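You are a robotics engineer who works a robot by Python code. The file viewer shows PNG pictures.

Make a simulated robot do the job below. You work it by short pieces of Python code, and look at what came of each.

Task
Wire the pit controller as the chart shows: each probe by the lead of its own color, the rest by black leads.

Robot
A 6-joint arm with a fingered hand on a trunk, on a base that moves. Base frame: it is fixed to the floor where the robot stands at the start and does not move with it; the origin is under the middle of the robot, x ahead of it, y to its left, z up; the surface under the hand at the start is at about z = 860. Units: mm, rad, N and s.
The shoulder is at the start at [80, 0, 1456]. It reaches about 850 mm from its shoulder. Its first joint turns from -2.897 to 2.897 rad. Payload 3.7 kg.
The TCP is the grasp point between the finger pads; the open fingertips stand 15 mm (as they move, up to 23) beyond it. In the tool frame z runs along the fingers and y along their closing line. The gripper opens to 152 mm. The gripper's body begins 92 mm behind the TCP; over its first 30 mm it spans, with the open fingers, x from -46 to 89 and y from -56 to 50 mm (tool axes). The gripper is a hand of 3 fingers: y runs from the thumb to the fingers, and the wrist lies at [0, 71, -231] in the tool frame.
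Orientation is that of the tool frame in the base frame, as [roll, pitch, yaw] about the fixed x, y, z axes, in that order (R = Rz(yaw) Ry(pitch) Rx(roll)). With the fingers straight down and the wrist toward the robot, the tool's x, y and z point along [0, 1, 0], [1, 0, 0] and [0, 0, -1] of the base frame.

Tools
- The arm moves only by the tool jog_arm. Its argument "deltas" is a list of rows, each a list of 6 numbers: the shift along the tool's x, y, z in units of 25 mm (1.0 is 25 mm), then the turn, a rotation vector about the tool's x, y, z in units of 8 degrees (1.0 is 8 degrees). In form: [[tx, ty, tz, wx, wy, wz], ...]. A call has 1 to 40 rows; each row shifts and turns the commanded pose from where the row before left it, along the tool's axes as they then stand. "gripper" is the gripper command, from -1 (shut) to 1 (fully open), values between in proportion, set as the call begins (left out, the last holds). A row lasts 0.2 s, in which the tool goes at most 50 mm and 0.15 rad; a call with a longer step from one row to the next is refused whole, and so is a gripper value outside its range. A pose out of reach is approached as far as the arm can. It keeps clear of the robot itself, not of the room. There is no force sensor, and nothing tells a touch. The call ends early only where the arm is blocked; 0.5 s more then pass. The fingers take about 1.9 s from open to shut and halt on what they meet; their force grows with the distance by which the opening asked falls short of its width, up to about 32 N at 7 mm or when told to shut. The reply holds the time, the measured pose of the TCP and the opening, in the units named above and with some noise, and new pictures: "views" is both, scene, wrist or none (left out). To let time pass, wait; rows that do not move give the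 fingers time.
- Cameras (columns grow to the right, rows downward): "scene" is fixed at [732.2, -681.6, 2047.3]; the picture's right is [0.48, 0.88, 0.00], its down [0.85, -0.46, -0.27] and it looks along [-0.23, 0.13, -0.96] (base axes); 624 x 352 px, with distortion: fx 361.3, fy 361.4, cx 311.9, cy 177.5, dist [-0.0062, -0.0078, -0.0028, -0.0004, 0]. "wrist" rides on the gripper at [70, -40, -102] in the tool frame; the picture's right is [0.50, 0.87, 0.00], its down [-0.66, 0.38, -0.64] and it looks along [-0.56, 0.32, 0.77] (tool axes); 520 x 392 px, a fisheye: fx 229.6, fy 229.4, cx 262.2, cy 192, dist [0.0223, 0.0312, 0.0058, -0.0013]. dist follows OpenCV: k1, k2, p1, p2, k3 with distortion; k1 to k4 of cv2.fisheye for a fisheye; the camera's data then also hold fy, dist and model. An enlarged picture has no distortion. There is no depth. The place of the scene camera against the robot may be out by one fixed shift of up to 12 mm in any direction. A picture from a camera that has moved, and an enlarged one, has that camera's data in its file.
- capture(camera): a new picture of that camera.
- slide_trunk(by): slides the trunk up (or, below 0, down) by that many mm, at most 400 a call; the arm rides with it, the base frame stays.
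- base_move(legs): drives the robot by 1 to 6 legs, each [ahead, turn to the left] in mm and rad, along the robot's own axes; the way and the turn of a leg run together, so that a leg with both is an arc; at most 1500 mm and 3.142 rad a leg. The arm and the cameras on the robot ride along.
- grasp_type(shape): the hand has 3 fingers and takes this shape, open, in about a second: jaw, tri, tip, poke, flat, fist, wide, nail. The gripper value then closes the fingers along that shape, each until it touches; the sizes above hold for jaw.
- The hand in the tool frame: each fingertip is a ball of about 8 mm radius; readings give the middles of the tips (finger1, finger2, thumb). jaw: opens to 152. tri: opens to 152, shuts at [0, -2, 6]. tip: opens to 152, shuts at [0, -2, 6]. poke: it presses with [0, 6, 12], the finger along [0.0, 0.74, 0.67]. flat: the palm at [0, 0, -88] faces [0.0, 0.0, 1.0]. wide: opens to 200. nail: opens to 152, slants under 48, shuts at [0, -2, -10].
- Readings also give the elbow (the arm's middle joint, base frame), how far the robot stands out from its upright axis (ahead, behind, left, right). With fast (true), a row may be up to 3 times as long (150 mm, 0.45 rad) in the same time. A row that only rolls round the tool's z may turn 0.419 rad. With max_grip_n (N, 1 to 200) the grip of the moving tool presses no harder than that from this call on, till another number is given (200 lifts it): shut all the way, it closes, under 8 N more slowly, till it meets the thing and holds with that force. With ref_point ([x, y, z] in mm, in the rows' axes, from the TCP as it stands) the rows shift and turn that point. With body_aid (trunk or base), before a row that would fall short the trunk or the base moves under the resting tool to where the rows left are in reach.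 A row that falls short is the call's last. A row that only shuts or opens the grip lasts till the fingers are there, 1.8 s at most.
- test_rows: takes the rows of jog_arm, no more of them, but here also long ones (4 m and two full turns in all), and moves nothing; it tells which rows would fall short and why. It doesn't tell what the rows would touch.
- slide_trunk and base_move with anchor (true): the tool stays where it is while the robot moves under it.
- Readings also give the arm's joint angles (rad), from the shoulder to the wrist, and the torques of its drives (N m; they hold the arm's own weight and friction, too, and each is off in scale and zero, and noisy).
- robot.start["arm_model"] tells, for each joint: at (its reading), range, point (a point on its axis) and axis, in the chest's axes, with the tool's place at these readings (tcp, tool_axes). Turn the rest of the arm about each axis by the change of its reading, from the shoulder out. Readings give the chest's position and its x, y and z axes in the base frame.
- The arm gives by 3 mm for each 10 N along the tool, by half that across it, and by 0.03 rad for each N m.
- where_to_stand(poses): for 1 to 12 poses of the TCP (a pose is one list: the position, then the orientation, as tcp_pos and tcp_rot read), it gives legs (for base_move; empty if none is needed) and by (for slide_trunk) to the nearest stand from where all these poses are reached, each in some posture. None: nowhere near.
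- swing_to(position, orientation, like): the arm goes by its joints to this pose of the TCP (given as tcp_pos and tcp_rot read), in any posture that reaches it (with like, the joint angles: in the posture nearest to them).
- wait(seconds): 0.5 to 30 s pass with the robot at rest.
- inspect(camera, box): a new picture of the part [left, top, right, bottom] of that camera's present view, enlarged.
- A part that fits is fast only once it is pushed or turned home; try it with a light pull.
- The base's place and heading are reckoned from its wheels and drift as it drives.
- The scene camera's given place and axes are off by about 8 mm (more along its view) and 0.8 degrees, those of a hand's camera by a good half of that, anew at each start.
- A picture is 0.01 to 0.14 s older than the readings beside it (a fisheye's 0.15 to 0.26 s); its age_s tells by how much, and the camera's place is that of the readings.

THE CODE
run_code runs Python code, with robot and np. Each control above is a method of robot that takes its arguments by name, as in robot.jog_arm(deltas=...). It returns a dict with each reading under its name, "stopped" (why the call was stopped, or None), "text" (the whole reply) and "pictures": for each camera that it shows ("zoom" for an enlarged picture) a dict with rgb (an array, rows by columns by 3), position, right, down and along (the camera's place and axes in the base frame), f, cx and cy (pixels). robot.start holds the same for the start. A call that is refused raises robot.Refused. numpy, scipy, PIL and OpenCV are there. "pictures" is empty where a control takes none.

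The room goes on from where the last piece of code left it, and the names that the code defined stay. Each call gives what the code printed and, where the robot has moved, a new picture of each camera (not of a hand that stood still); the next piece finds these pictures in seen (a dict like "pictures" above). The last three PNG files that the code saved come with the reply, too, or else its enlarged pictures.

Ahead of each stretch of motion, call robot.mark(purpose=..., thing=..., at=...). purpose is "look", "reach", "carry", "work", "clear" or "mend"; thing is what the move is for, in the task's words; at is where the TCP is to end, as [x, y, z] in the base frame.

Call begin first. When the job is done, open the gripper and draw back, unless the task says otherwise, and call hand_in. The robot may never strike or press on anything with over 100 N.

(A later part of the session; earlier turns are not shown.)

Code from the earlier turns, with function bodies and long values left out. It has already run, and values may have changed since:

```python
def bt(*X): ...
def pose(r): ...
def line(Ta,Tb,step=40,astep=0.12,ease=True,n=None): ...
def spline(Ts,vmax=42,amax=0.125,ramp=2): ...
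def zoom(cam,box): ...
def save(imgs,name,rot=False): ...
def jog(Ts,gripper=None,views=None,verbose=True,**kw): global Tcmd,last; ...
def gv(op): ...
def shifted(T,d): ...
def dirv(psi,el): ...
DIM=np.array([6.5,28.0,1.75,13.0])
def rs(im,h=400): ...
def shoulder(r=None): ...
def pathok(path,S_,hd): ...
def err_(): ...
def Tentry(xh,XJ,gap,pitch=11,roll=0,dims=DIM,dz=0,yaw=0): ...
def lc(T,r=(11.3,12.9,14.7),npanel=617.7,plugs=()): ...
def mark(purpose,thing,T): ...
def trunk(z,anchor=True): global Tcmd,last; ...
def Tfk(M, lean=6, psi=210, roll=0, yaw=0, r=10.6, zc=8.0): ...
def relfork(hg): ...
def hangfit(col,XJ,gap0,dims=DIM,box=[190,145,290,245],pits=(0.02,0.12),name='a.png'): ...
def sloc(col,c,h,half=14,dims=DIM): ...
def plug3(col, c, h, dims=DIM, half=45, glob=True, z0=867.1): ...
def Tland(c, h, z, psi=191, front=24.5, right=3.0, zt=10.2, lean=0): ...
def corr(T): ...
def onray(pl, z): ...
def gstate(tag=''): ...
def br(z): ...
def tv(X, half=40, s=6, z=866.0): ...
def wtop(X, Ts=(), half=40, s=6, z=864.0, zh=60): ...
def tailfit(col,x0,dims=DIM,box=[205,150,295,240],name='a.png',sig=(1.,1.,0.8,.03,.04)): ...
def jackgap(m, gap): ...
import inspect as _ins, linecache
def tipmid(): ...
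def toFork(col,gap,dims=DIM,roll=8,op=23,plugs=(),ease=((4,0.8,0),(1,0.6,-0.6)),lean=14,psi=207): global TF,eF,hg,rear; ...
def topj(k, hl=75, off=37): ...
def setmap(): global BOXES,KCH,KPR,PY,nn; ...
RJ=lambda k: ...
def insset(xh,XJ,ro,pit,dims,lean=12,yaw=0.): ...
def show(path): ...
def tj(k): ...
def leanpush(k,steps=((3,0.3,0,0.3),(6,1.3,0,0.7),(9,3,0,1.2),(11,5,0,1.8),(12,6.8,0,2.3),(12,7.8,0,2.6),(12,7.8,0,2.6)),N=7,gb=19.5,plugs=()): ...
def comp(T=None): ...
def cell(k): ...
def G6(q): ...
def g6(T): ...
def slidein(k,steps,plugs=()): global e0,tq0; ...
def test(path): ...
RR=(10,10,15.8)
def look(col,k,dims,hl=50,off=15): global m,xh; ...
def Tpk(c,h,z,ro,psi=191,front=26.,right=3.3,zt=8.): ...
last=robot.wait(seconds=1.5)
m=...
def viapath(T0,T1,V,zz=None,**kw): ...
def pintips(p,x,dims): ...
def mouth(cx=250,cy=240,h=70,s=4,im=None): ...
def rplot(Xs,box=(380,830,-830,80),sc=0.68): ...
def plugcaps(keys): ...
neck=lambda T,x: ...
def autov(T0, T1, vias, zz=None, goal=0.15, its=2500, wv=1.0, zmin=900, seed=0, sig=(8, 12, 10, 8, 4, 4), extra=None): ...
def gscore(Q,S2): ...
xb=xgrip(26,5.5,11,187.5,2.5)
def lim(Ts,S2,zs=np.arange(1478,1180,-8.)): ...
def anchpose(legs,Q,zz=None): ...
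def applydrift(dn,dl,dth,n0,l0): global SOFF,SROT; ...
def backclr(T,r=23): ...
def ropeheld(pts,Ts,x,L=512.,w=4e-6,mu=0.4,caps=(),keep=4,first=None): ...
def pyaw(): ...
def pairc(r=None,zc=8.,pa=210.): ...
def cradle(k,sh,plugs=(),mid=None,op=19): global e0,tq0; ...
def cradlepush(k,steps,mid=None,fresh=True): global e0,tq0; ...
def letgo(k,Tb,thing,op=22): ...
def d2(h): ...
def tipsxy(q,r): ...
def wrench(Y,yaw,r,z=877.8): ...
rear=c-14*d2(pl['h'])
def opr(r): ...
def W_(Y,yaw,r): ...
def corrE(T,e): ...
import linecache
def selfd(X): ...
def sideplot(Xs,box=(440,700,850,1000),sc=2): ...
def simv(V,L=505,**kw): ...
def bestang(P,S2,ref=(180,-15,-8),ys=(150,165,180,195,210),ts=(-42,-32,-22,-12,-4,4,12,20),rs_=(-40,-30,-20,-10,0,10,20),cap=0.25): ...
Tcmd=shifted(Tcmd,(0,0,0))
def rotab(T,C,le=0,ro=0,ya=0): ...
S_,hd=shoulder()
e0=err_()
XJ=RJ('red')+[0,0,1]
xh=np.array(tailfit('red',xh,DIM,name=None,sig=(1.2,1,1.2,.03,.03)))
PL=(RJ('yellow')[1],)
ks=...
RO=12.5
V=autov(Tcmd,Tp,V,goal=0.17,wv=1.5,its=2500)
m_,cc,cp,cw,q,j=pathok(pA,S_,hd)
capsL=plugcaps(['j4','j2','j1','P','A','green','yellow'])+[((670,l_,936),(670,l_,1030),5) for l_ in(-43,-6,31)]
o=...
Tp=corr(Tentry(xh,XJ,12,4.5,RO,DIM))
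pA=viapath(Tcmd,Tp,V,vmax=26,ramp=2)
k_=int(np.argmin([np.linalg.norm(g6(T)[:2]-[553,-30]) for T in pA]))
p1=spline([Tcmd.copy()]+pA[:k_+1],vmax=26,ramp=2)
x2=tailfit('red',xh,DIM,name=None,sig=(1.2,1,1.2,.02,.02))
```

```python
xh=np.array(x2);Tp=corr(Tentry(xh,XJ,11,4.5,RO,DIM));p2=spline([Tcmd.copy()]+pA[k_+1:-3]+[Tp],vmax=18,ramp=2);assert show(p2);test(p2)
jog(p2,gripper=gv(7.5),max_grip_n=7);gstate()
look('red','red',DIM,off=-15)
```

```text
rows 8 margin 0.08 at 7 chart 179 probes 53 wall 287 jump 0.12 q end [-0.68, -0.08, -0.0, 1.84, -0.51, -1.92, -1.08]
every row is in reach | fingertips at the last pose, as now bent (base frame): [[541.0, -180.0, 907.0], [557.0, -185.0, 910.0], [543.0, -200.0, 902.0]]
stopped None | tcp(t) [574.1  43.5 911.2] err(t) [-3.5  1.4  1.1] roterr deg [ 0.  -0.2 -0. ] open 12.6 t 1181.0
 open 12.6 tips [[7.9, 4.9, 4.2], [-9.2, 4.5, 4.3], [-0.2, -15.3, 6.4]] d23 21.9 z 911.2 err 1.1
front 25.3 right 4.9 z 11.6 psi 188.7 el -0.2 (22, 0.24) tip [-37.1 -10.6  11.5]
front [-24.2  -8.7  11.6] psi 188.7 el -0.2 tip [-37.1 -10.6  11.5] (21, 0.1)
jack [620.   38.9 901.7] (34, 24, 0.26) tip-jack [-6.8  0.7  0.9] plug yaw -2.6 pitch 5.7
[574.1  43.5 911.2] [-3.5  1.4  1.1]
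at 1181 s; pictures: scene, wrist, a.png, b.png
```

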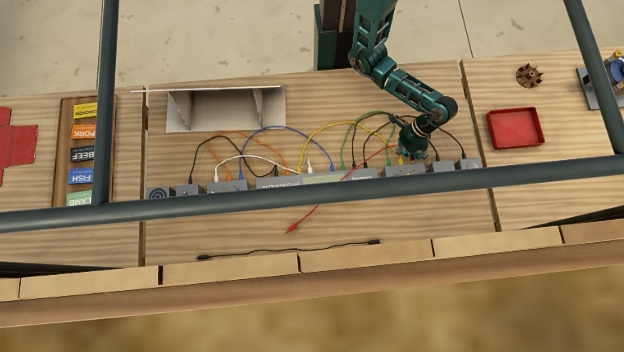

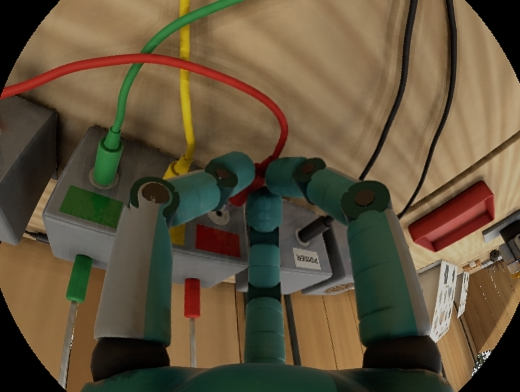

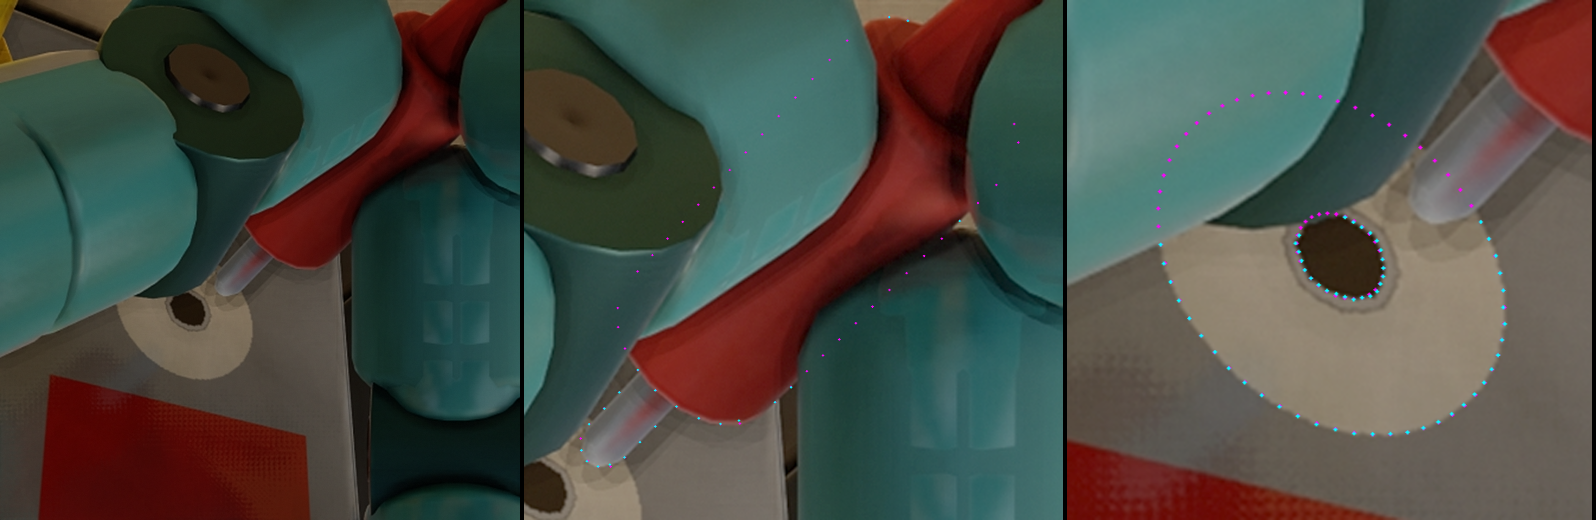

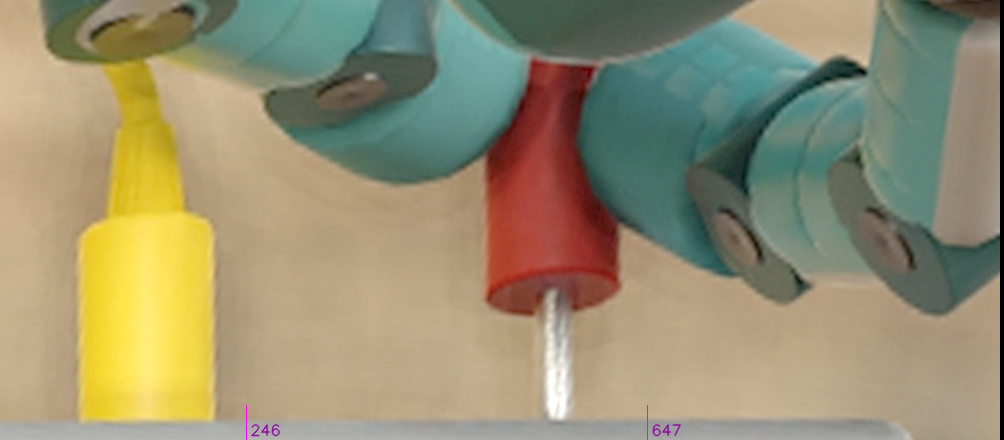

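```python
XJ=jackgap(m,8.8);xh=np.array(tailfit('red',xh,DIM,name=None,sig=(1.2,1,1.2,.03,.03)))
Tq=corr(Tentry(xh,XJ,3.5,4.5,RO,DIM,yaw=PY));path=line(Tcmd,Tq,step=3);assert show(path);print(PY,lc(Tentry(xh,XJ,3.5,4.5,RO,DIM),r=RR,npanel=XJ[0],plugs=PL))
mark('work','red lead plug in the red probe',Tentry(xh,XJ,-13,4,RO,DIM))
jog(path,gripper=gv(7.5),max_grip_n=7);look('red','red',DIM,off=-15)
```

```text
ray [ 0.7  0.4 -0.5] jack [622.   40.  900.2] tip-jack [-8.8 -0.4  2.4]
front 25.7 right 5.0 z 12.1 psi 188.3 el -0.7 (22, 0.28) tip [-37.5 -10.5  12. ]
rows 2 margin 0.08 at 0 chart 200 probes 44 wall 278 jump 0.03 q end [-0.65, -0.05, -0.0, 1.82, -0.49, -1.92, -1.14]
0.03735193752903676 [ 6.2 33.1  8.2]
stopped None | tcp(t) [580.9  43.2 909.9] err(t) [-1.7  1.9  0.6] roterr deg [ 0.6 -0.1 -0.2] open 12.6 t 1181.7
front 25.6 right 5.0 z 12.1 psi 188.2 el -0.5 (23, 0.45) tip [-37.5 -10.5  12. ]
front [-24.7  -8.6  12.1] psi 188.2 el -0.5 tip [-37.5 -10.5  12. ] (22, 0.22)
jack [621.5  38.8 901.4] (35, 22, 0.29) tip-jack [-1.3  1.7 -1.9] plug yaw -0.9 pitch 4.1
[580.9  43.2 909.9] [-1.7  1.9  0.6]
at 1182 s; pictures: scene, wrist, a.png, b.png
```

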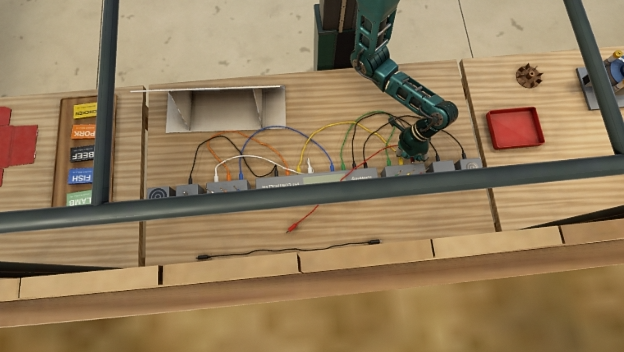

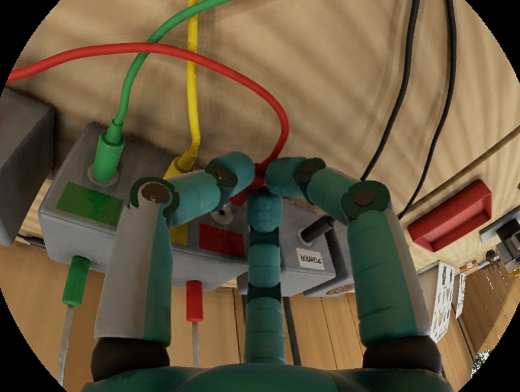

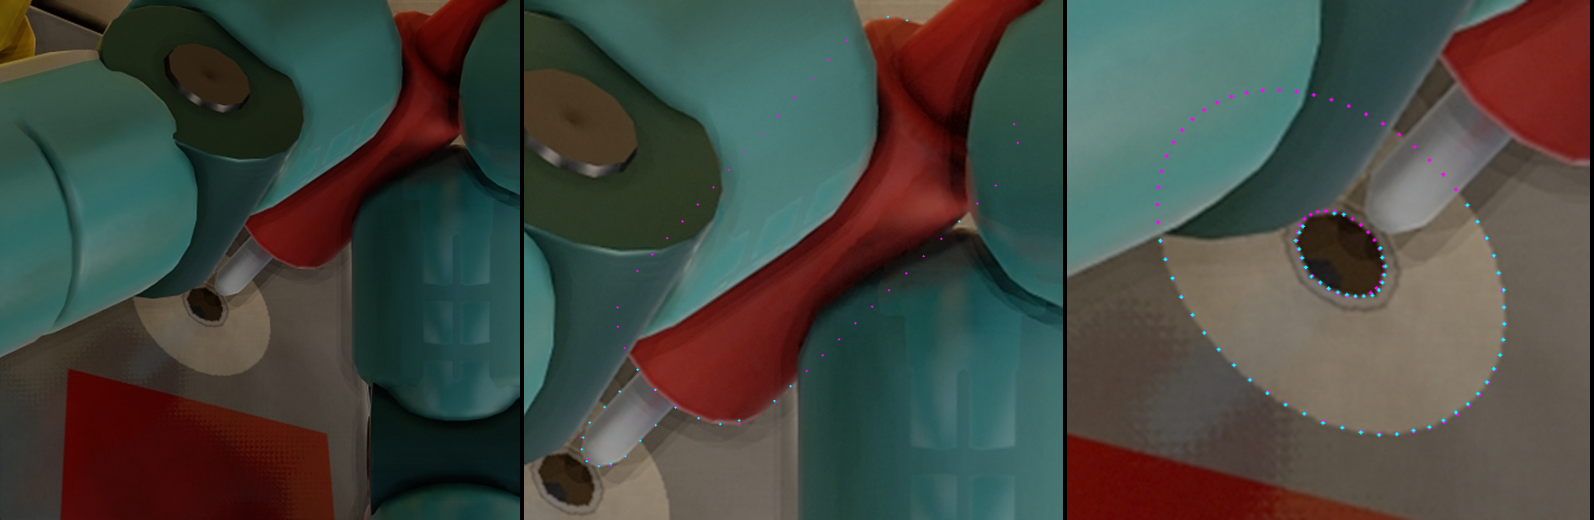

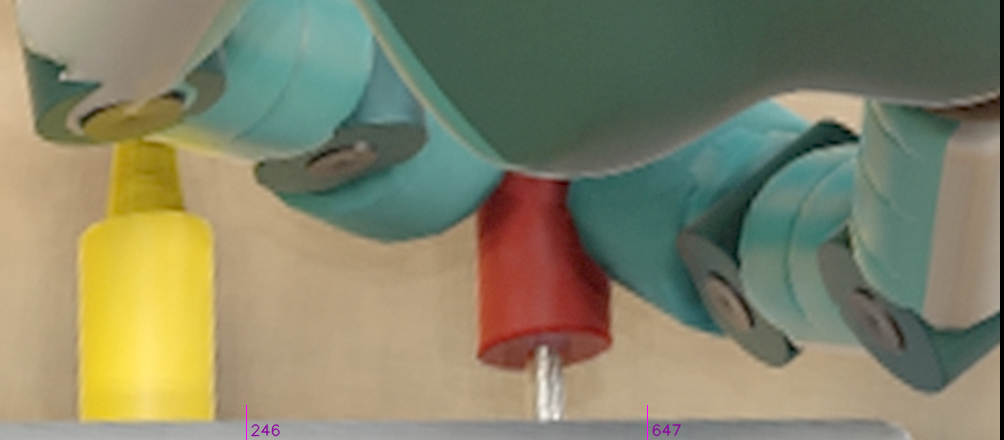

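```python
XJ=jackgap(m,3.6);print((comp()*100).round(0))
slidein('red',((1.2,-0.2,0.3),(2.8,-0.2,0.3),(4.4,-0.2,0.4),(6.0,-0.2,0.5),(7.8,-0.2,0.6)),PL)
save([mouth()],'c.png')
```

```text
ray [ 0.7  0.4 -0.6] jack [623.9  40.2 899.5] tip-jack [-3.6  0.2 -0. ]
[[63. 14.  6.]
 [14. 40. -1.]
 [ 6. -1.  1.]]
rows 5 margin 0.08 at 0 chart 202 probes 36 wall 270 jump 0.00 q end [-0.63, -0.03, -0.0, 1.8, -0.5, -1.92, -1.16]
F [ 4.9 -0.1 -2. ] err [-2.9  0.1 -1.3] [ 1.2 31.9  5.5]
 open 12.6 tips [[7.9, 4.9, 4.2], [-9.2, 4.5, 4.3], [-0.2, -15.3, 6.4]] d23 21.9 z 909.2 err -0.7
at 1183 s; pictures: scene, wrist, a.png, c.png
```

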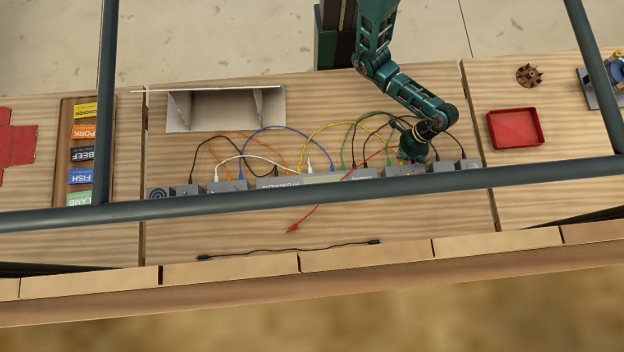

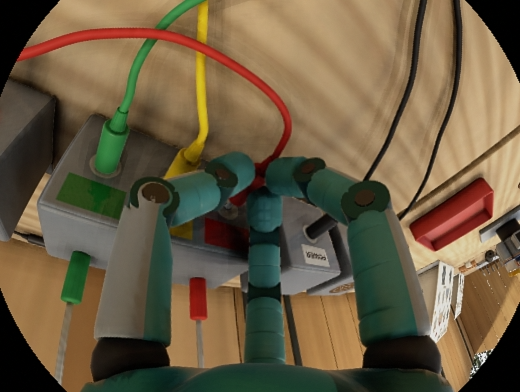

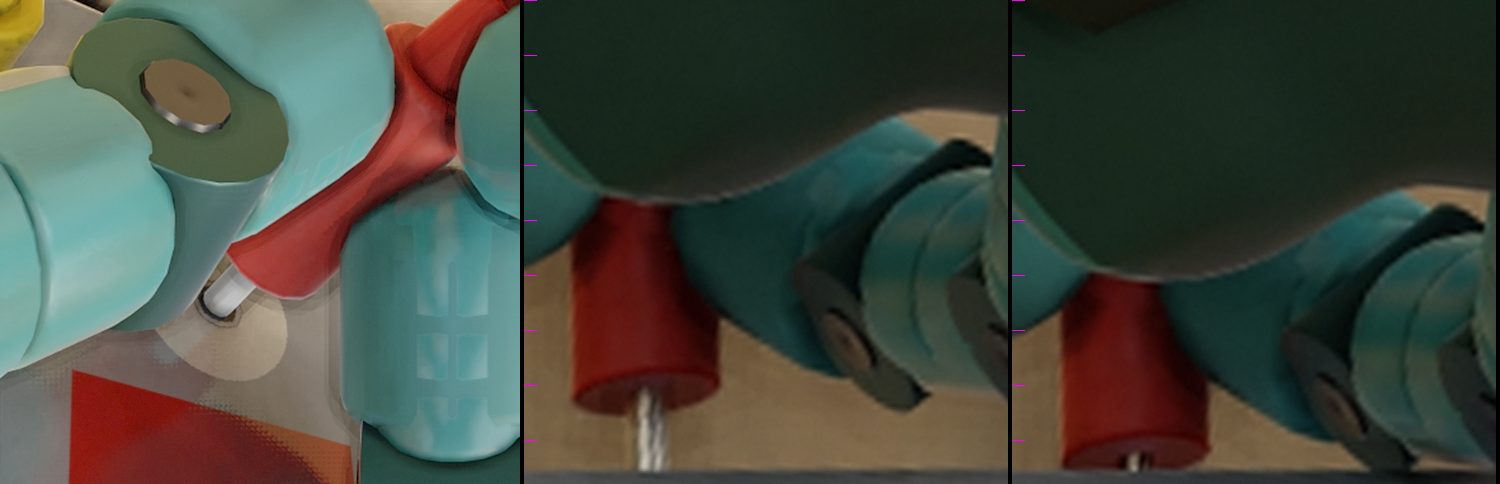

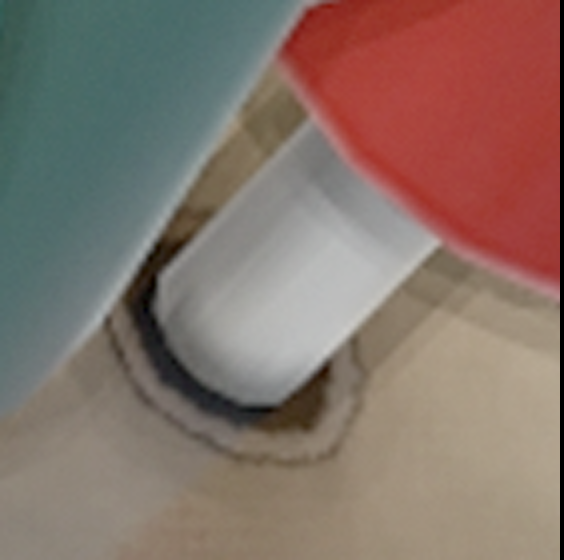

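```python
leanpush('red',steps=((2.5,0.6,0,0.6),(5,1.8,0.1,1.1),(7.5,3.4,0.3,1.5),(9,5.2,0.6,1.8),(9,6.6,0.8,2.0),(9,6.6,0.8,2.0)),plugs=PL)
hg=hangfit('red',XJ,8.5,DIM,pits=(0.03,0.13),box=[205,140,300,235],name='b.png')
def reltool(hg):
    Tm=pose(last);R_=Tm[:3,:3];a=hg['a'];Fw=hg['hole']-a*hg['gap']
    Ft=R_.T@(bt(Fw)-Tm[:3,3]);at=R_.T@bt(a);ps=np.arctan2(at[1],at[0]);a2_=dirv(ps,0);lt=np.array([-a2_[1],a2_[0],0]);Ct=Ft-at*19
    print('in tool: front %.1f right %.1f psi %.1f el %.1f contact z %.1f'%(Ct@a2_+19,Ft@lt,np.degrees(ps)%360,np.degrees(np.arcsin(at[2])),Ct[2]),g6(Tm))
reltool(hg)
```

```text
rows 6 margin 0.11 at 0 chart 194 probes 41 wall 275 jump 0.05 q end [-0.71, -0.1, -0.0, 1.84, -0.57, -1.84, -1.0]
F [ 7.2 -0.8 -0.9] err [-3.3  0.7 -0. ] [ 3.4 34.5  7.9]
 open 12.5 tips [[7.9, 4.9, 4.2], [-9.1, 4.5, 4.8], [0.4, -16.1, 6.3]] d23 22.7 z 911.3 err 0.6
hole [625.   41.1 900.5] gap 7.0 yaw -4.0 pitch 6.5 rear [590.3  43.6 896.6] (14, 0.14)
in tool: front 25.2 right 4.4 psi 190.7 el 5.0 contact z 14.6 [590.3  44.7 911.3 188.1  12.3  12.2]
at 1184 s; pictures: scene, wrist, a.png, b.png
```

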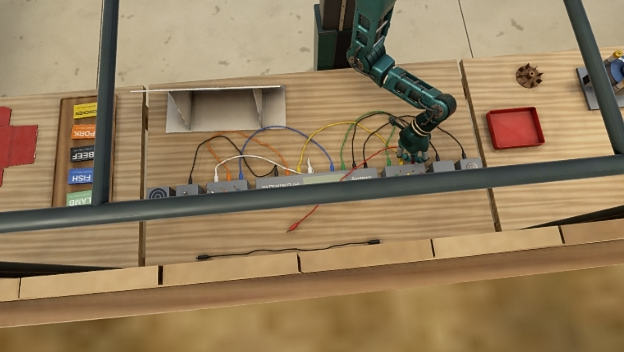

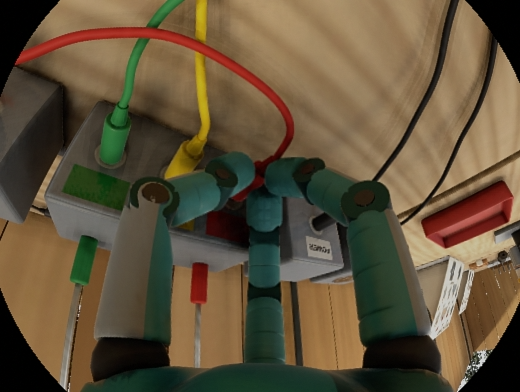

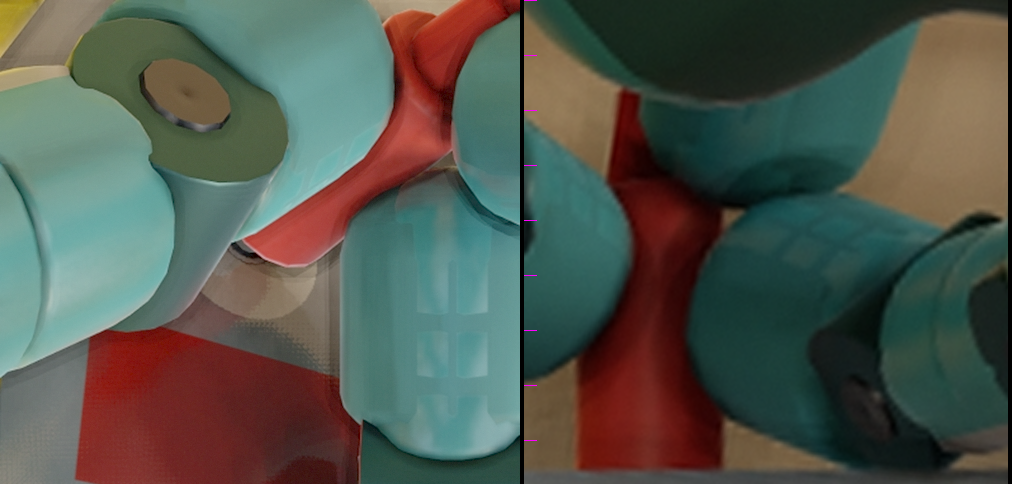

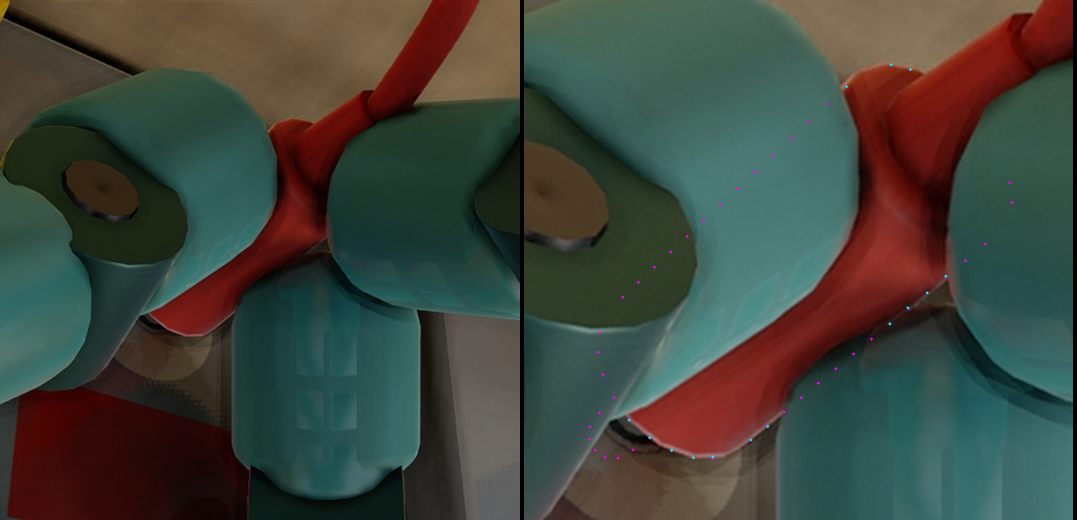

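```python
XJ=np.array([624.5,40.6,900.2])
for le,ro in((9,5),(11,5),(12,3),(12,7)):
    Ts=[Tfk(XJ+[-g_,0,-3],le,205,ro,PY,r=12.3) for g_ in(51,34,22)];m_,cc,cp,cw,q,j=pathok(Ts,S_,hd);print(le,ro,m_.round(2),q[:,1].round(2),[lc(T,r=[r_]*3,npanel=XJ[0],plugs=PL).round(1).tolist() for T,r_ in zip(Ts[:2],(19.6,11))])
print(e0,err_())
```

```text
9 5 [0.2 0.2 0.2] [-0.1 -0.1 -0.1] [[24.5, 27.2, 11.0], [11.7, 28.4, 9.2]]
11 5 [0.2 0.2 0.2] [-0.1 -0.1 -0.1] [[26.2, 26.3, 11.6], [13.2, 27.8, 9.4]]
12 3 [0.2 0.2 0.2] [-0.1 -0.1 -0.1] [[26.7, 25.8, 12.8], [13.7, 27.5, 10.5]]
12 7 [0.2 0.2 0.3] [-0.2 -0.1 -0.1] [[27.2, 25.9, 11.1], [14.1, 27.6, 8.4]]
[-1.7  1.9  0.6] [-5.   2.5  0.6]
at 1184 s; pictures: none, as the robot has not moved
```

```python
toFork('red',6.6,DIM,roll=5,op=24,plugs=PL,ease=((2,0,0),(1,0,0)),lean=10,psi=205)
save([tj('red'),rs(tv((588,40),30,8,z=900),484)],'b.png');print((comp()*100).round(0));print(rear,tipmid()-hg['rear'])
```

```text
rows 8 margin 0.15 at 3 chart 188 probes 47 wall 282 jump 0.05 q end [-0.86, -0.13, -0.0, 1.83, -0.72, -1.82, -1.19]
[[-2.2 -1.2  1.8  7.6 13.3 18.6 23.4 25.5]
 [33.8 33.8 34.  34.4 34.2 32.6 30.5 29.2]
 [ 4.8  5.2  6.2  8.9 10.9 12.2 12.7 12.5]]
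stopped None | tcp(t) [566.8  38.8 906.2] err(t) [-1.3  0.2  0.3] roterr deg [-0.1  0.   0.1] open 25.1 t 1187.7
hole [623.4  40.  901.3] gap 10.3 yaw -4.6 pitch 4.7 rear [585.4  43.1 898.1] (19, 0.41)
pair vs rear face: axial -6.7 left -5.2 up 2.4 pair [578.1  38.5 900. ]
[624.5  40.6 900.2] [578.   38.7 901.7]
[[51. 19. 12.]
 [19. 48. -4.]
 [12. -4.  4.]]
[589.9  40.6 899.4] [-7.4 -4.4  3.6]
at 1188 s; pictures: scene, wrist, a.png, b.png
```

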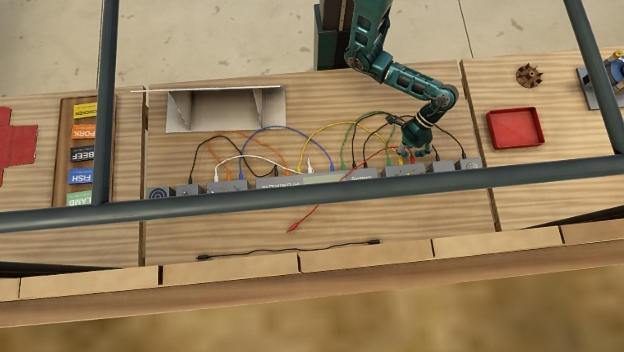

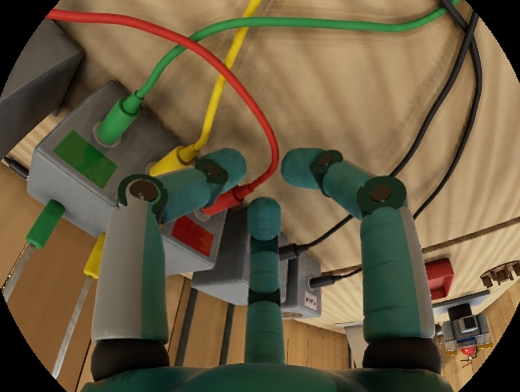

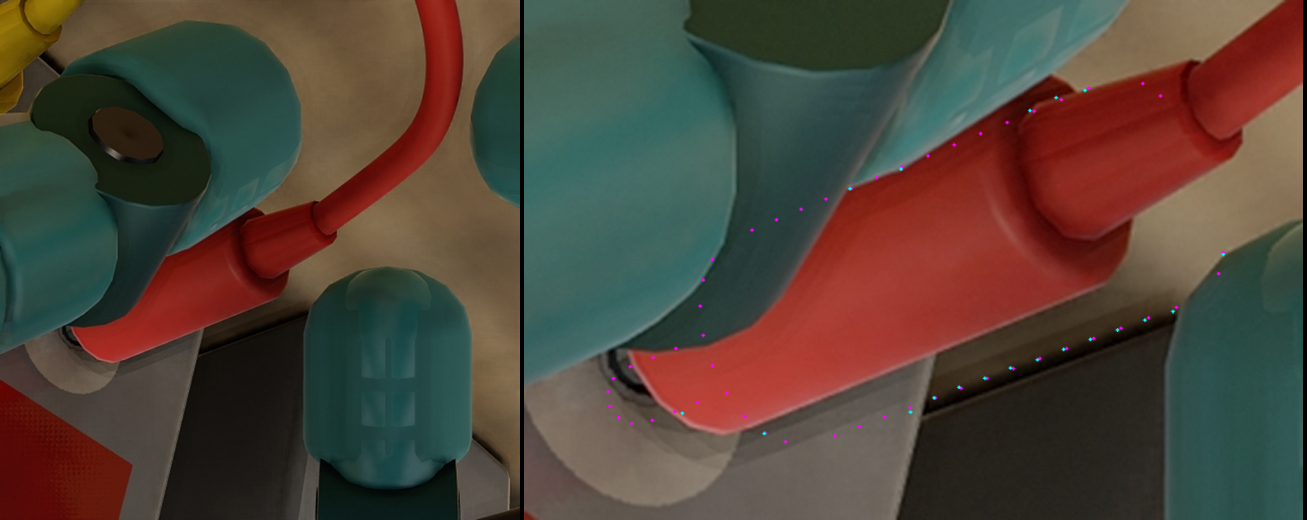

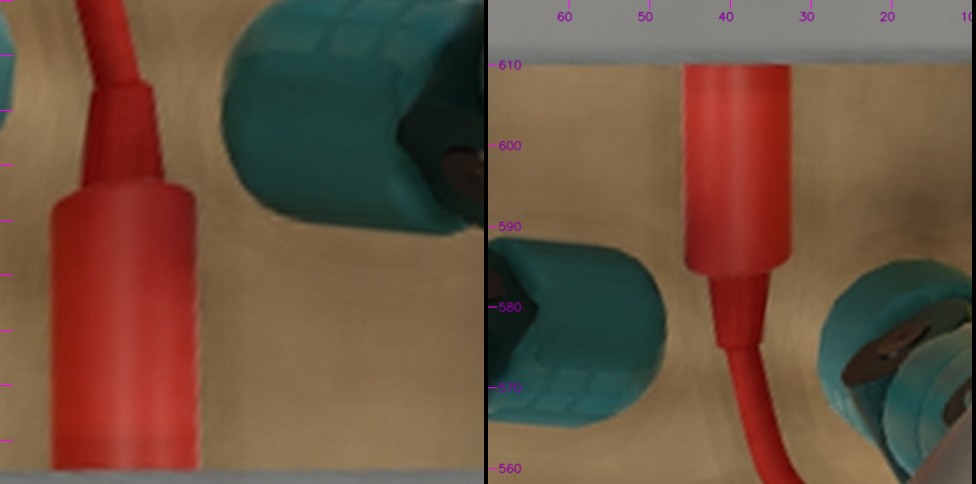

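```python
hg=hangfit('red',np.array([621.0,38.8,901.3]),6.0,DIM,pits=(0.06,0.1,0.14),box=[190,160,270,240]);relfork(hg);print(tipmid(),tipmid()-hg['rear'])
```

```text
hole [621.4  37.9 900.4] gap 4.8 yaw -1.1 pitch 2.0 rear [588.7  38.5 899.3] (22, 0.1)
pair vs rear face: axial -10.5 left -0.3 up 1.1 pair [578.1  38.5 900. ]
[578.   38.7 901.7] [-10.7   0.2   2.4]
at 1188 s; pictures: a.png
```

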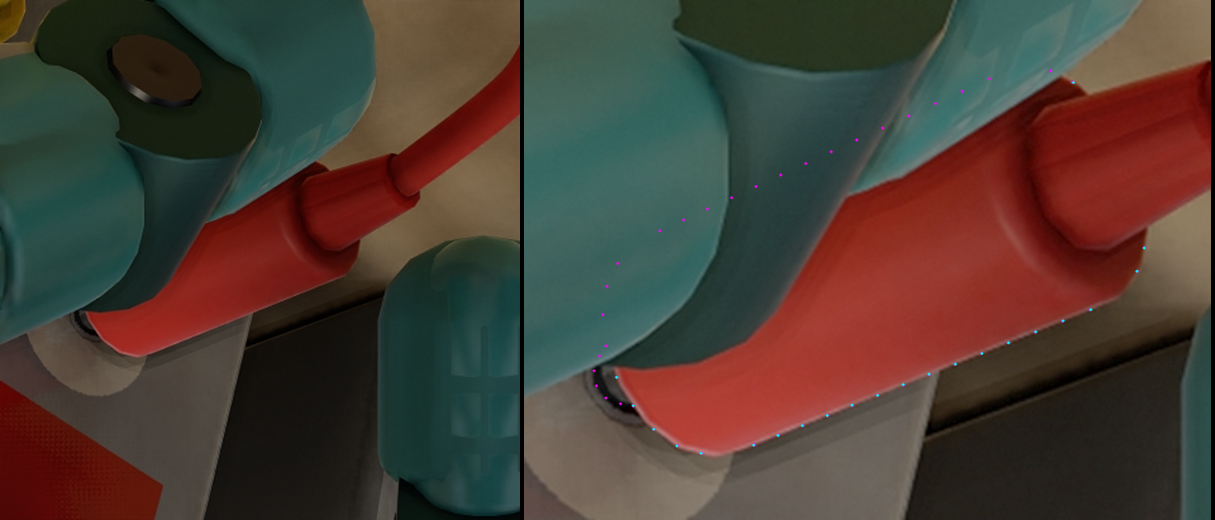

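```python
XJ=np.array([621.4,38.3,900.4]);cradle('red',(5.8,0.1,-4.4),PL,op=20)
```

```text
rows 3 margin 0.19 at 0 chart 188 probes 64 wall 299 jump 0.01 q end [-0.85, -0.12, -0.0, 1.81, -0.72, -1.8, -1.19]
[[20.900000000000002, 27.7, 8.7], [18.1, 25.7, 6.1], [16.2, 24.8, 4.6]]
 open 7.2 tips [[7.8, 4.3, 5.5], [-10.7, 5.4, 6.1], [0.5, -9.7, 5.3]] d23 18.8 z 902.9 err 1.4
[579.7  41.1 898.3] [-0.2  0.2  0. ] [0.6 1.5 1.1]
at 1191 s; pictures: scene, wrist, a.png
```

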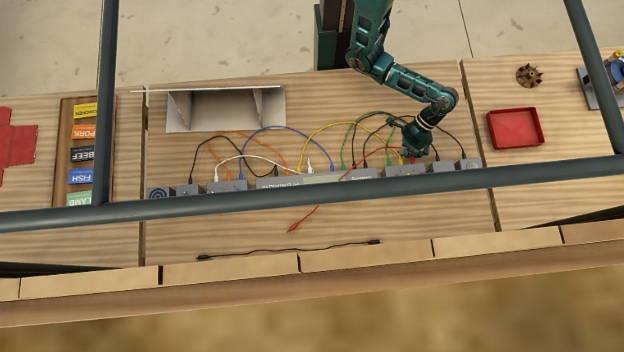

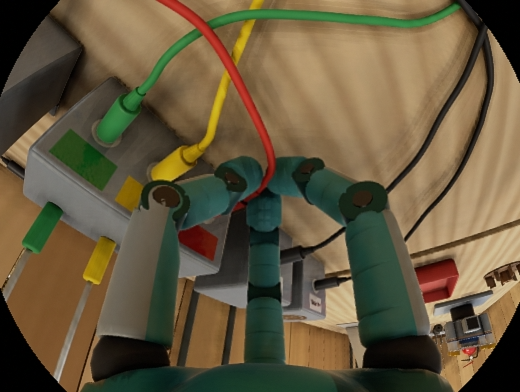

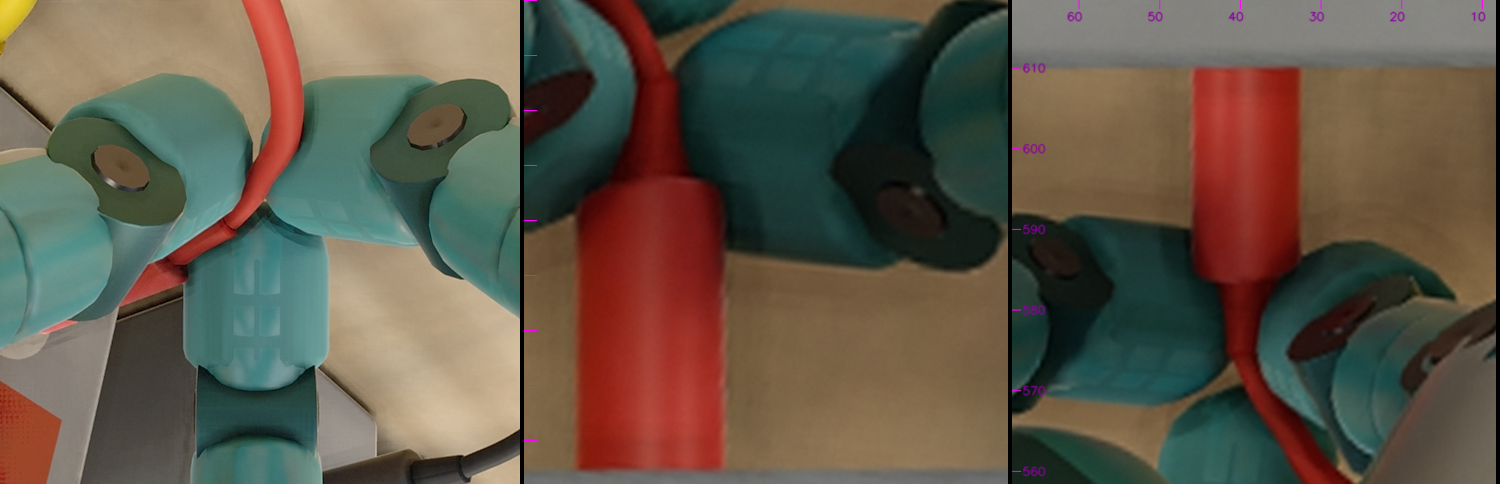

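```python
cradlepush('red',((1.5,0.1,0.7),(3.5,0.5,1.4),(6.5,1.2,2.1),(10,2.0,2.8),(13.5,2.6,3.3),(16,3.1,3.8),(16,3.1,3.8)))
```

```text
rows 7 margin 0.20 at 0 chart 191 probes 48 wall 283 jump 0.01 q end [-0.81, -0.08, -0.0, 1.79, -0.72, -1.79, -1.22]
F [15.4  0.8  0.3] err [-8.5 -1.3 -1.7] tips [579.7  41.1 898.3] [586.1  42.5 900.4] [[8.3, 3.8, 5.3], [-8.8, 5.6, 5.5], [0.5, -9.7, 5.3]]
at 1192 s; pictures: scene, wrist, a.png
```

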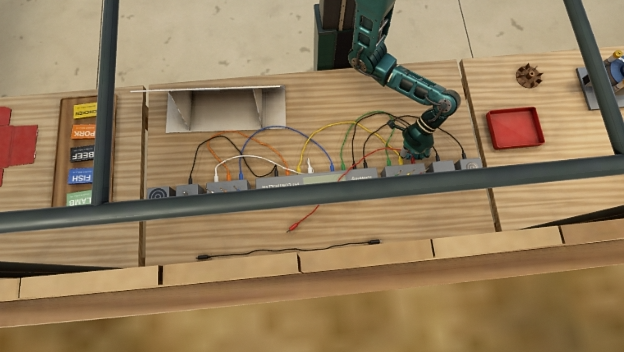

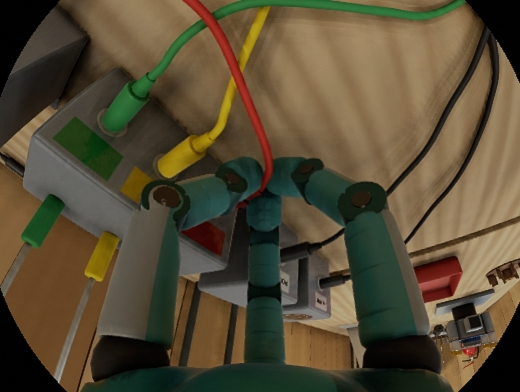

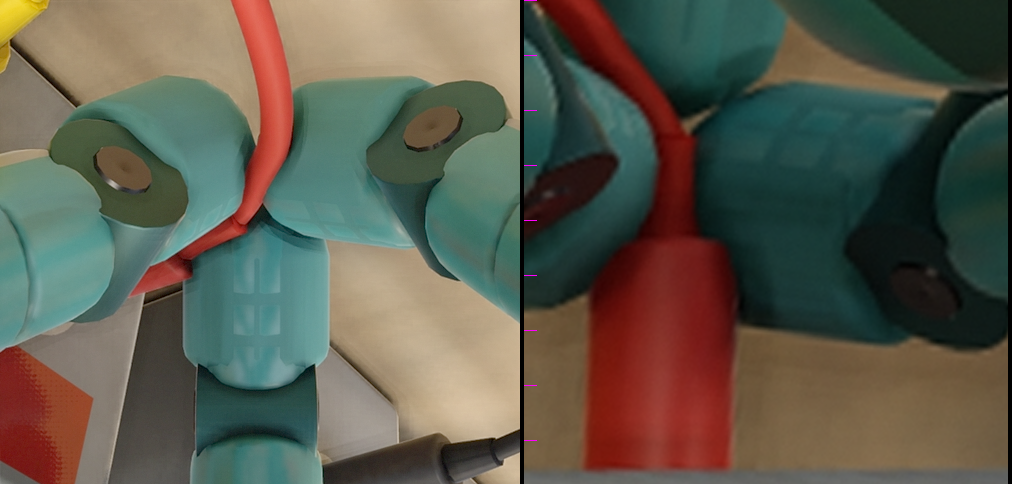

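```python
cradlepush('red',((1.5,0.1,0.3),(3,0.3,0.6),(4.2,0.5,0.8),(4.2,0.5,0.8)),fresh=False)
cR,hR,im=sloc('red',(790,-385),-55);save([im,tv((760,-300),130,1.8)],'b.png')
for ro in(0,3,6):
    Ts=[Tpk(cR,hR,867.1,ro,190,25.4,3.3,zt) for zt in(7,27)];print(ro,lim(Ts,S_),round(backclr(Ts[0],20)),[(zz,pathok(Ts,np.r_[S_[:2],zz],hd)[0].min().round(2)) for zz in(1340,1360,1380,1400)])
X3=RJ('j3')+[0,0,1]
for ro in(0,4,8): Ts=insset(xb,X3,ro,4.5,DIM,lean=11);print('j3',ro,lim(Ts,S_),[(zz,pathok(Ts,np.r_[S_[:2],zz],hd)[0].min().round(2)) for zz in(1340,1360,1380,1400,1420)],lc(Ts[1],r=RR,npanel=X3[0],plugs=(RJ('j4')[1],RJ('j2')[1])))
for zz in(1340,1360,1380,1400): print(zz,[pathok([Tfk(X3+[-g_,0,-3],le,205,ro,PY,r=12.3) for g_ in(48,34,22)],np.r_[S_[:2],zz],hd)[0].min().round(2) for le,ro in((10,0),(10,5),(7,5),(7,0))])
```

```text
rows 4 margin 0.22 at 0 chart 200 probes 44 wall 278 jump 0.00 q end [-0.79, -0.07, -0.0, 1.77, -0.72, -1.78, -1.24]
F [20.8  1.5  0.7] err [-12.5  -2.3  -3. ] tips [586.1  42.5 900.4] [586.4  42.  899.9] [[7.4, 3.9, 4.6], [-8.8, 5.6, 5.5], [0.5, -9.7, 5.3]]
red scene centre [ 778.5 -376.1] heading -56.4 (41, 0.27) (region [ 778.  -375.8] -56.0 )
0 0.19q6@1382 39 [(1340, np.float64(0.05)), (1360, np.float64(0.11)), (1380, np.float64(0.18)), (1400, np.float64(0.03))]
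3 0.24ex@1398 37 [(1340, np.float64(0.05)), (1360, np.float64(0.11)), (1380, np.float64(0.17)), (1400, np.float64(0.22))]
6 0.26q6@1406 35 [(1340, np.float64(0.05)), (1360, np.float64(0.11)), (1380, np.float64(0.17)), (1400, np.float64(0.24))]
j3 0 0.16q2@1350 [(1340, np.float64(0.14)), (1360, np.float64(0.15)), (1380, np.float64(0.12)), (1400, np.float64(0.11)), (1420, np.float64(0.1))] [ 0.5 32.8 10.3 10.3]
j3 4 0.18q2@1358 [(1340, np.float64(0.14)), (1360, np.float64(0.18)), (1380, np.float64(0.15)), (1400, np.float64(0.13)), (1420, np.float64(0.12))] [ 1.5 33.4  8.3 11.2]
j3 8 0.20q4@1358 [(1340, np.float64(0.15)), (1360, np.float64(0.21)), (1380, np.float64(0.18)), (1400, np.float64(0.16)), (1420, np.float64(0.15))] [ 2.1 32.7  6.4 11.9]
1340 [np.float64(0.11), np.float64(0.13), np.float64(0.14), np.float64(0.13)]
1360 [np.float64(0.14), np.float64(0.18), np.float64(0.2), np.float64(0.18)]
1380 [np.float64(0.12), np.float64(0.15), np.float64(0.19), np.float64(0.15)]
1400 [np.float64(0.1), np.float64(0.13), np.float64(0.17), np.float64(0.13)]
at 1193 s; pictures: scene, wrist, a.png, b.png
```

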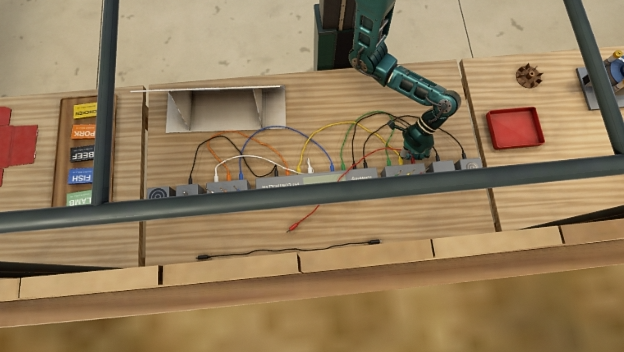

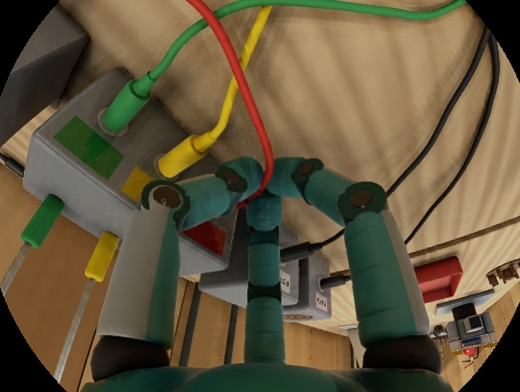

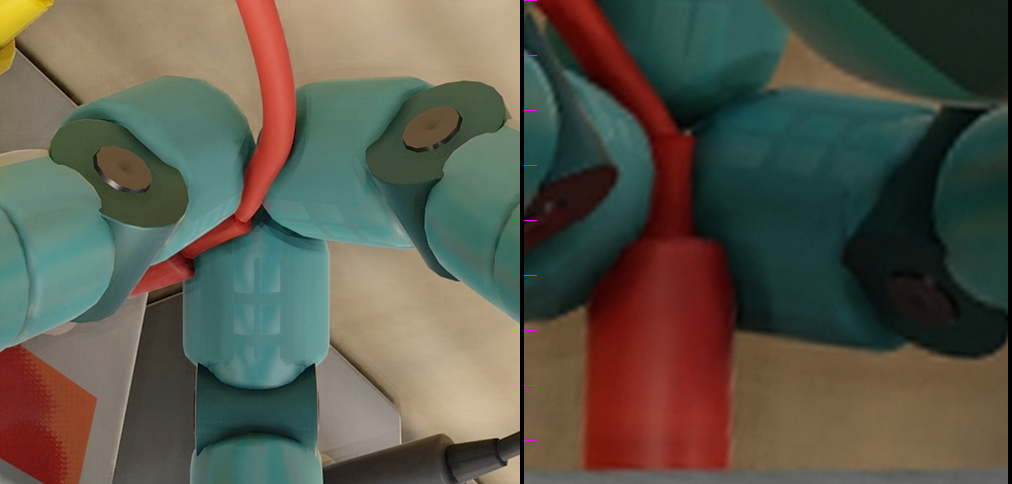

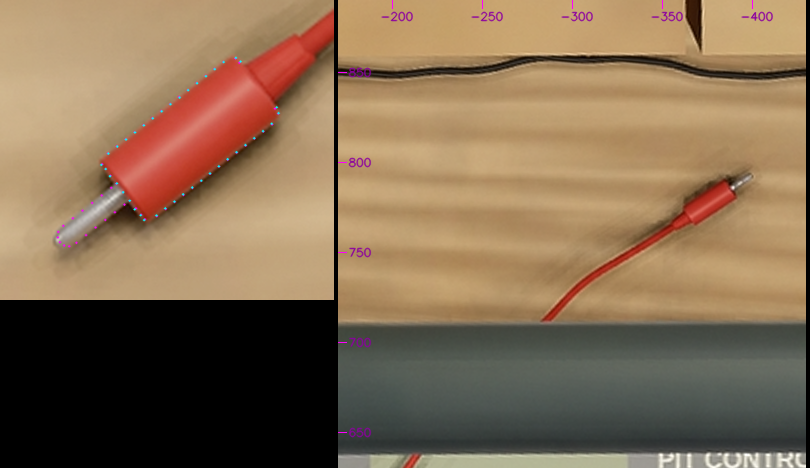

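```python
Tb=G6([568,25,962,203,6,9]);print(gscore([g6(Tb)],S_))
letgo('red',Tb,'red lead plug in the red probe',op=23)
save([topj('yellow',hl=70,off=0)],'b.png')
Tw=G6([735,-335,975,160,0,0]);print([(zz,gscore([g6(Tw)],np.r_[S_[:2],zz]).round(2)[0]) for zz in(1372,1420,1478)])
V=autov(Tcmd,Tw,[[570,-60,995,205,3,6],[635,-170,1000,195,3,2],[700,-270,990,175,2,0]],goal=0.2,wv=1.0,its=1500);pA=viapath(Tcmd,Tw,V,vmax=40,amax=0.14,ramp=2);assert show(pA);test(pA)
```

```text
[0.]
rows 6 margin 0.04 at 5 chart 188 probes 60 wall 295 jump 0.06 q end [-0.73, -0.13, -0.0, 2.09, -0.66, -1.97, -1.41]
[-2.  2.  5.  8. 15. 20.]
stopped None | tcp(t) [566.8  26.6 963.6] err(t) [-1.2  1.6  1.6] roterr deg [ 0.1 -0.1  0. ] open 24.2 t 1196.9
[(1372, np.float64(0.02)), (1420, np.float64(0.13)), (1478, np.float64(0.28))]
[[577.0, -59.0, 992.0, 212.0, 1.0, 14.0], [636.0, -170.0, 999.0, 193.0, 3.0, 3.0], [700.0, -270.0, 990.0, 173.0, 2.0, 0.0]]
000111111122212222222222222222222222222222222222222222222222 min 0.04
box [24, 32, 35, 32, 27, 41, 48, 46, 43, 39, 37, 39, 41] margin 0.08 chart 155 probes 54 wall 94
rows 13 margin 0.08 at 0 chart 155 probes 54 wall 94 jump 0.23 q end [0.37, 0.47, 0.0, 1.32, -0.71, -1.74, -1.71]
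every row is in reach | fingertips at the last pose, as now bent (base frame): [[535.0, -577.0, 969.0], [561.0, -601.0, 969.0], [528.0, -611.0, 969.0]]
at 1197 s; pictures: scene, wrist, b.png
```

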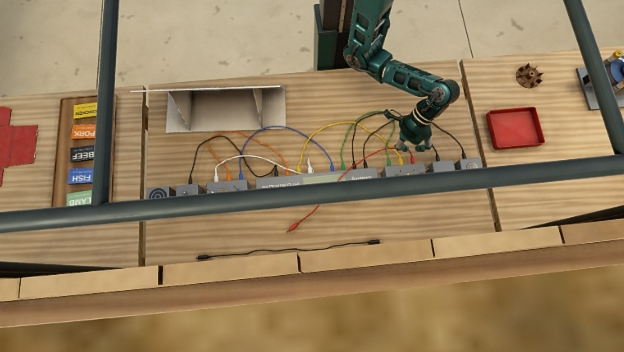

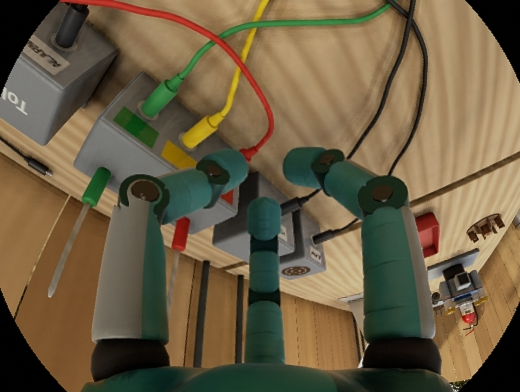

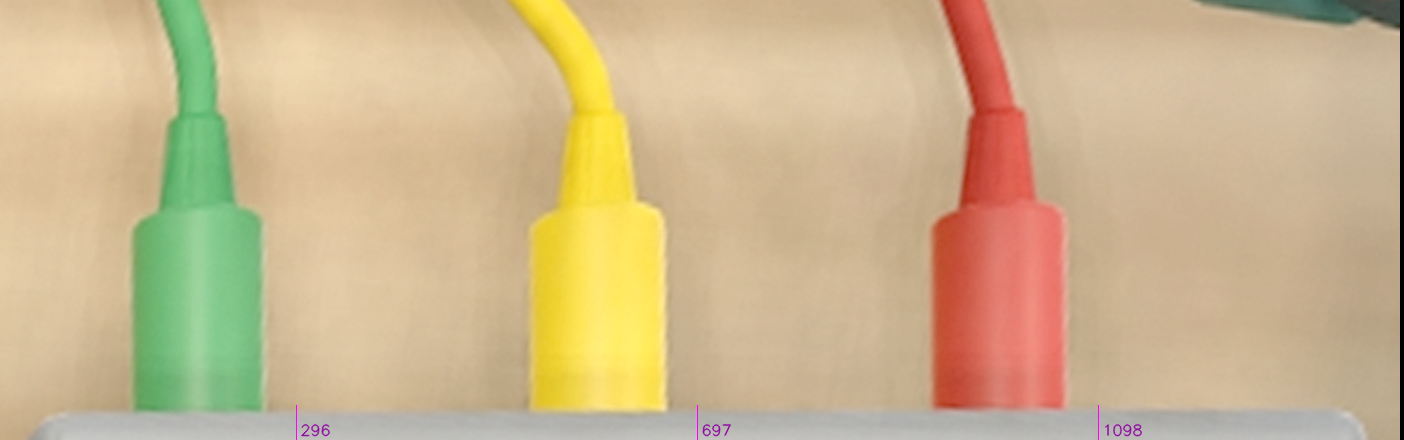

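```python
ZT=1376;Th_=Tland(cR,hR,867.1,189,25.4,3.3,28);Tw=shifted(Th_,(0,0,S_[2]-ZT));print(g6(Tw),gscore([g6(Tw)],S_))
V=autov(Tcmd,Tw,[[577,-59,992,212,1,14],[636,-170,1000,193,3,3],[710,-285,1000,165,2,0]],goal=0.2,wv=1.0,its=1200);pA=viapath(Tcmd,Tw,V,vmax=40,amax=0.14,ramp=2);assert show(pA);test(pA)
mark('reach','red lead, right plug',Tland(cR,hR,867.1,190,25.4,3.3,7))
jog(pA,gripper=gv(25));z0=S_[2];trunk(ZT,False);S_,hd=shoulder();gstate();print(err_())
pl=plug3('red',cR,hR,DIM,glob=True);print(onray(pl,867.1))
save([pl['im'],wtop((772,-362),half=55,s=4,zh=75)],'a.png')
```

```text
[ 774.9 -364.7  994.3  132.5   -0.    -0. ] [0.2]
[[577.0, -58.0, 992.0, 211.0, 1.0, 14.0], [636.0, -170.0, 1000.0, 194.0, 4.0, 5.0], [710.0, -285.0, 978.0, 187.0, 2.0, 4.0]]
000111111122222222222222222222233333333343333333333222222111 min 0.04
box [24, 33, 33, 31, 29, 47, 47, 40, 32, 28, 38, 48, 57, 66, 74, 78, 81, 83] margin 0.07 chart 152 probes 54 wall 26
rows 18 margin 0.07 at 0 chart 152 probes 54 wall 26 jump 0.22 q end [0.42, 0.79, 0.0, 0.8, -0.65, -1.86, -1.23]
every row is in reach | fingertips at the last pose, as now bent (base frame): [[570.0, -619.0, 989.0], [582.0, -652.0, 988.0], [548.0, -646.0, 988.0]]
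stopped None | tcp(t) [ 772.4 -362.9  995.4] err(t) [-2.6  1.9  1.1] roterr deg [-0.  -0.1 -0. ] open 25.3 t 1201.0
trunk [ 338.4 -115.1 1378.7] stopped None tool moved [ -0.2  -2.1 -98.4]
 open 25.3 tips [[17.9, 10.3, 5.5], [-17.5, 9.4, 6.1], [0.1, -20.9, 7.0]] d23 35.1 z 897.0 err -0.2
[-2.7 -0.3 -0.2]
red (776.4,-375.3,866.6) h -57.1 | in tool: front 24.9 right 2.2 z 30.4 psi 189.6 (42, 0.18)
[ 776.1 -375.2]
at 1203 s; pictures: scene, wrist, a.png
```

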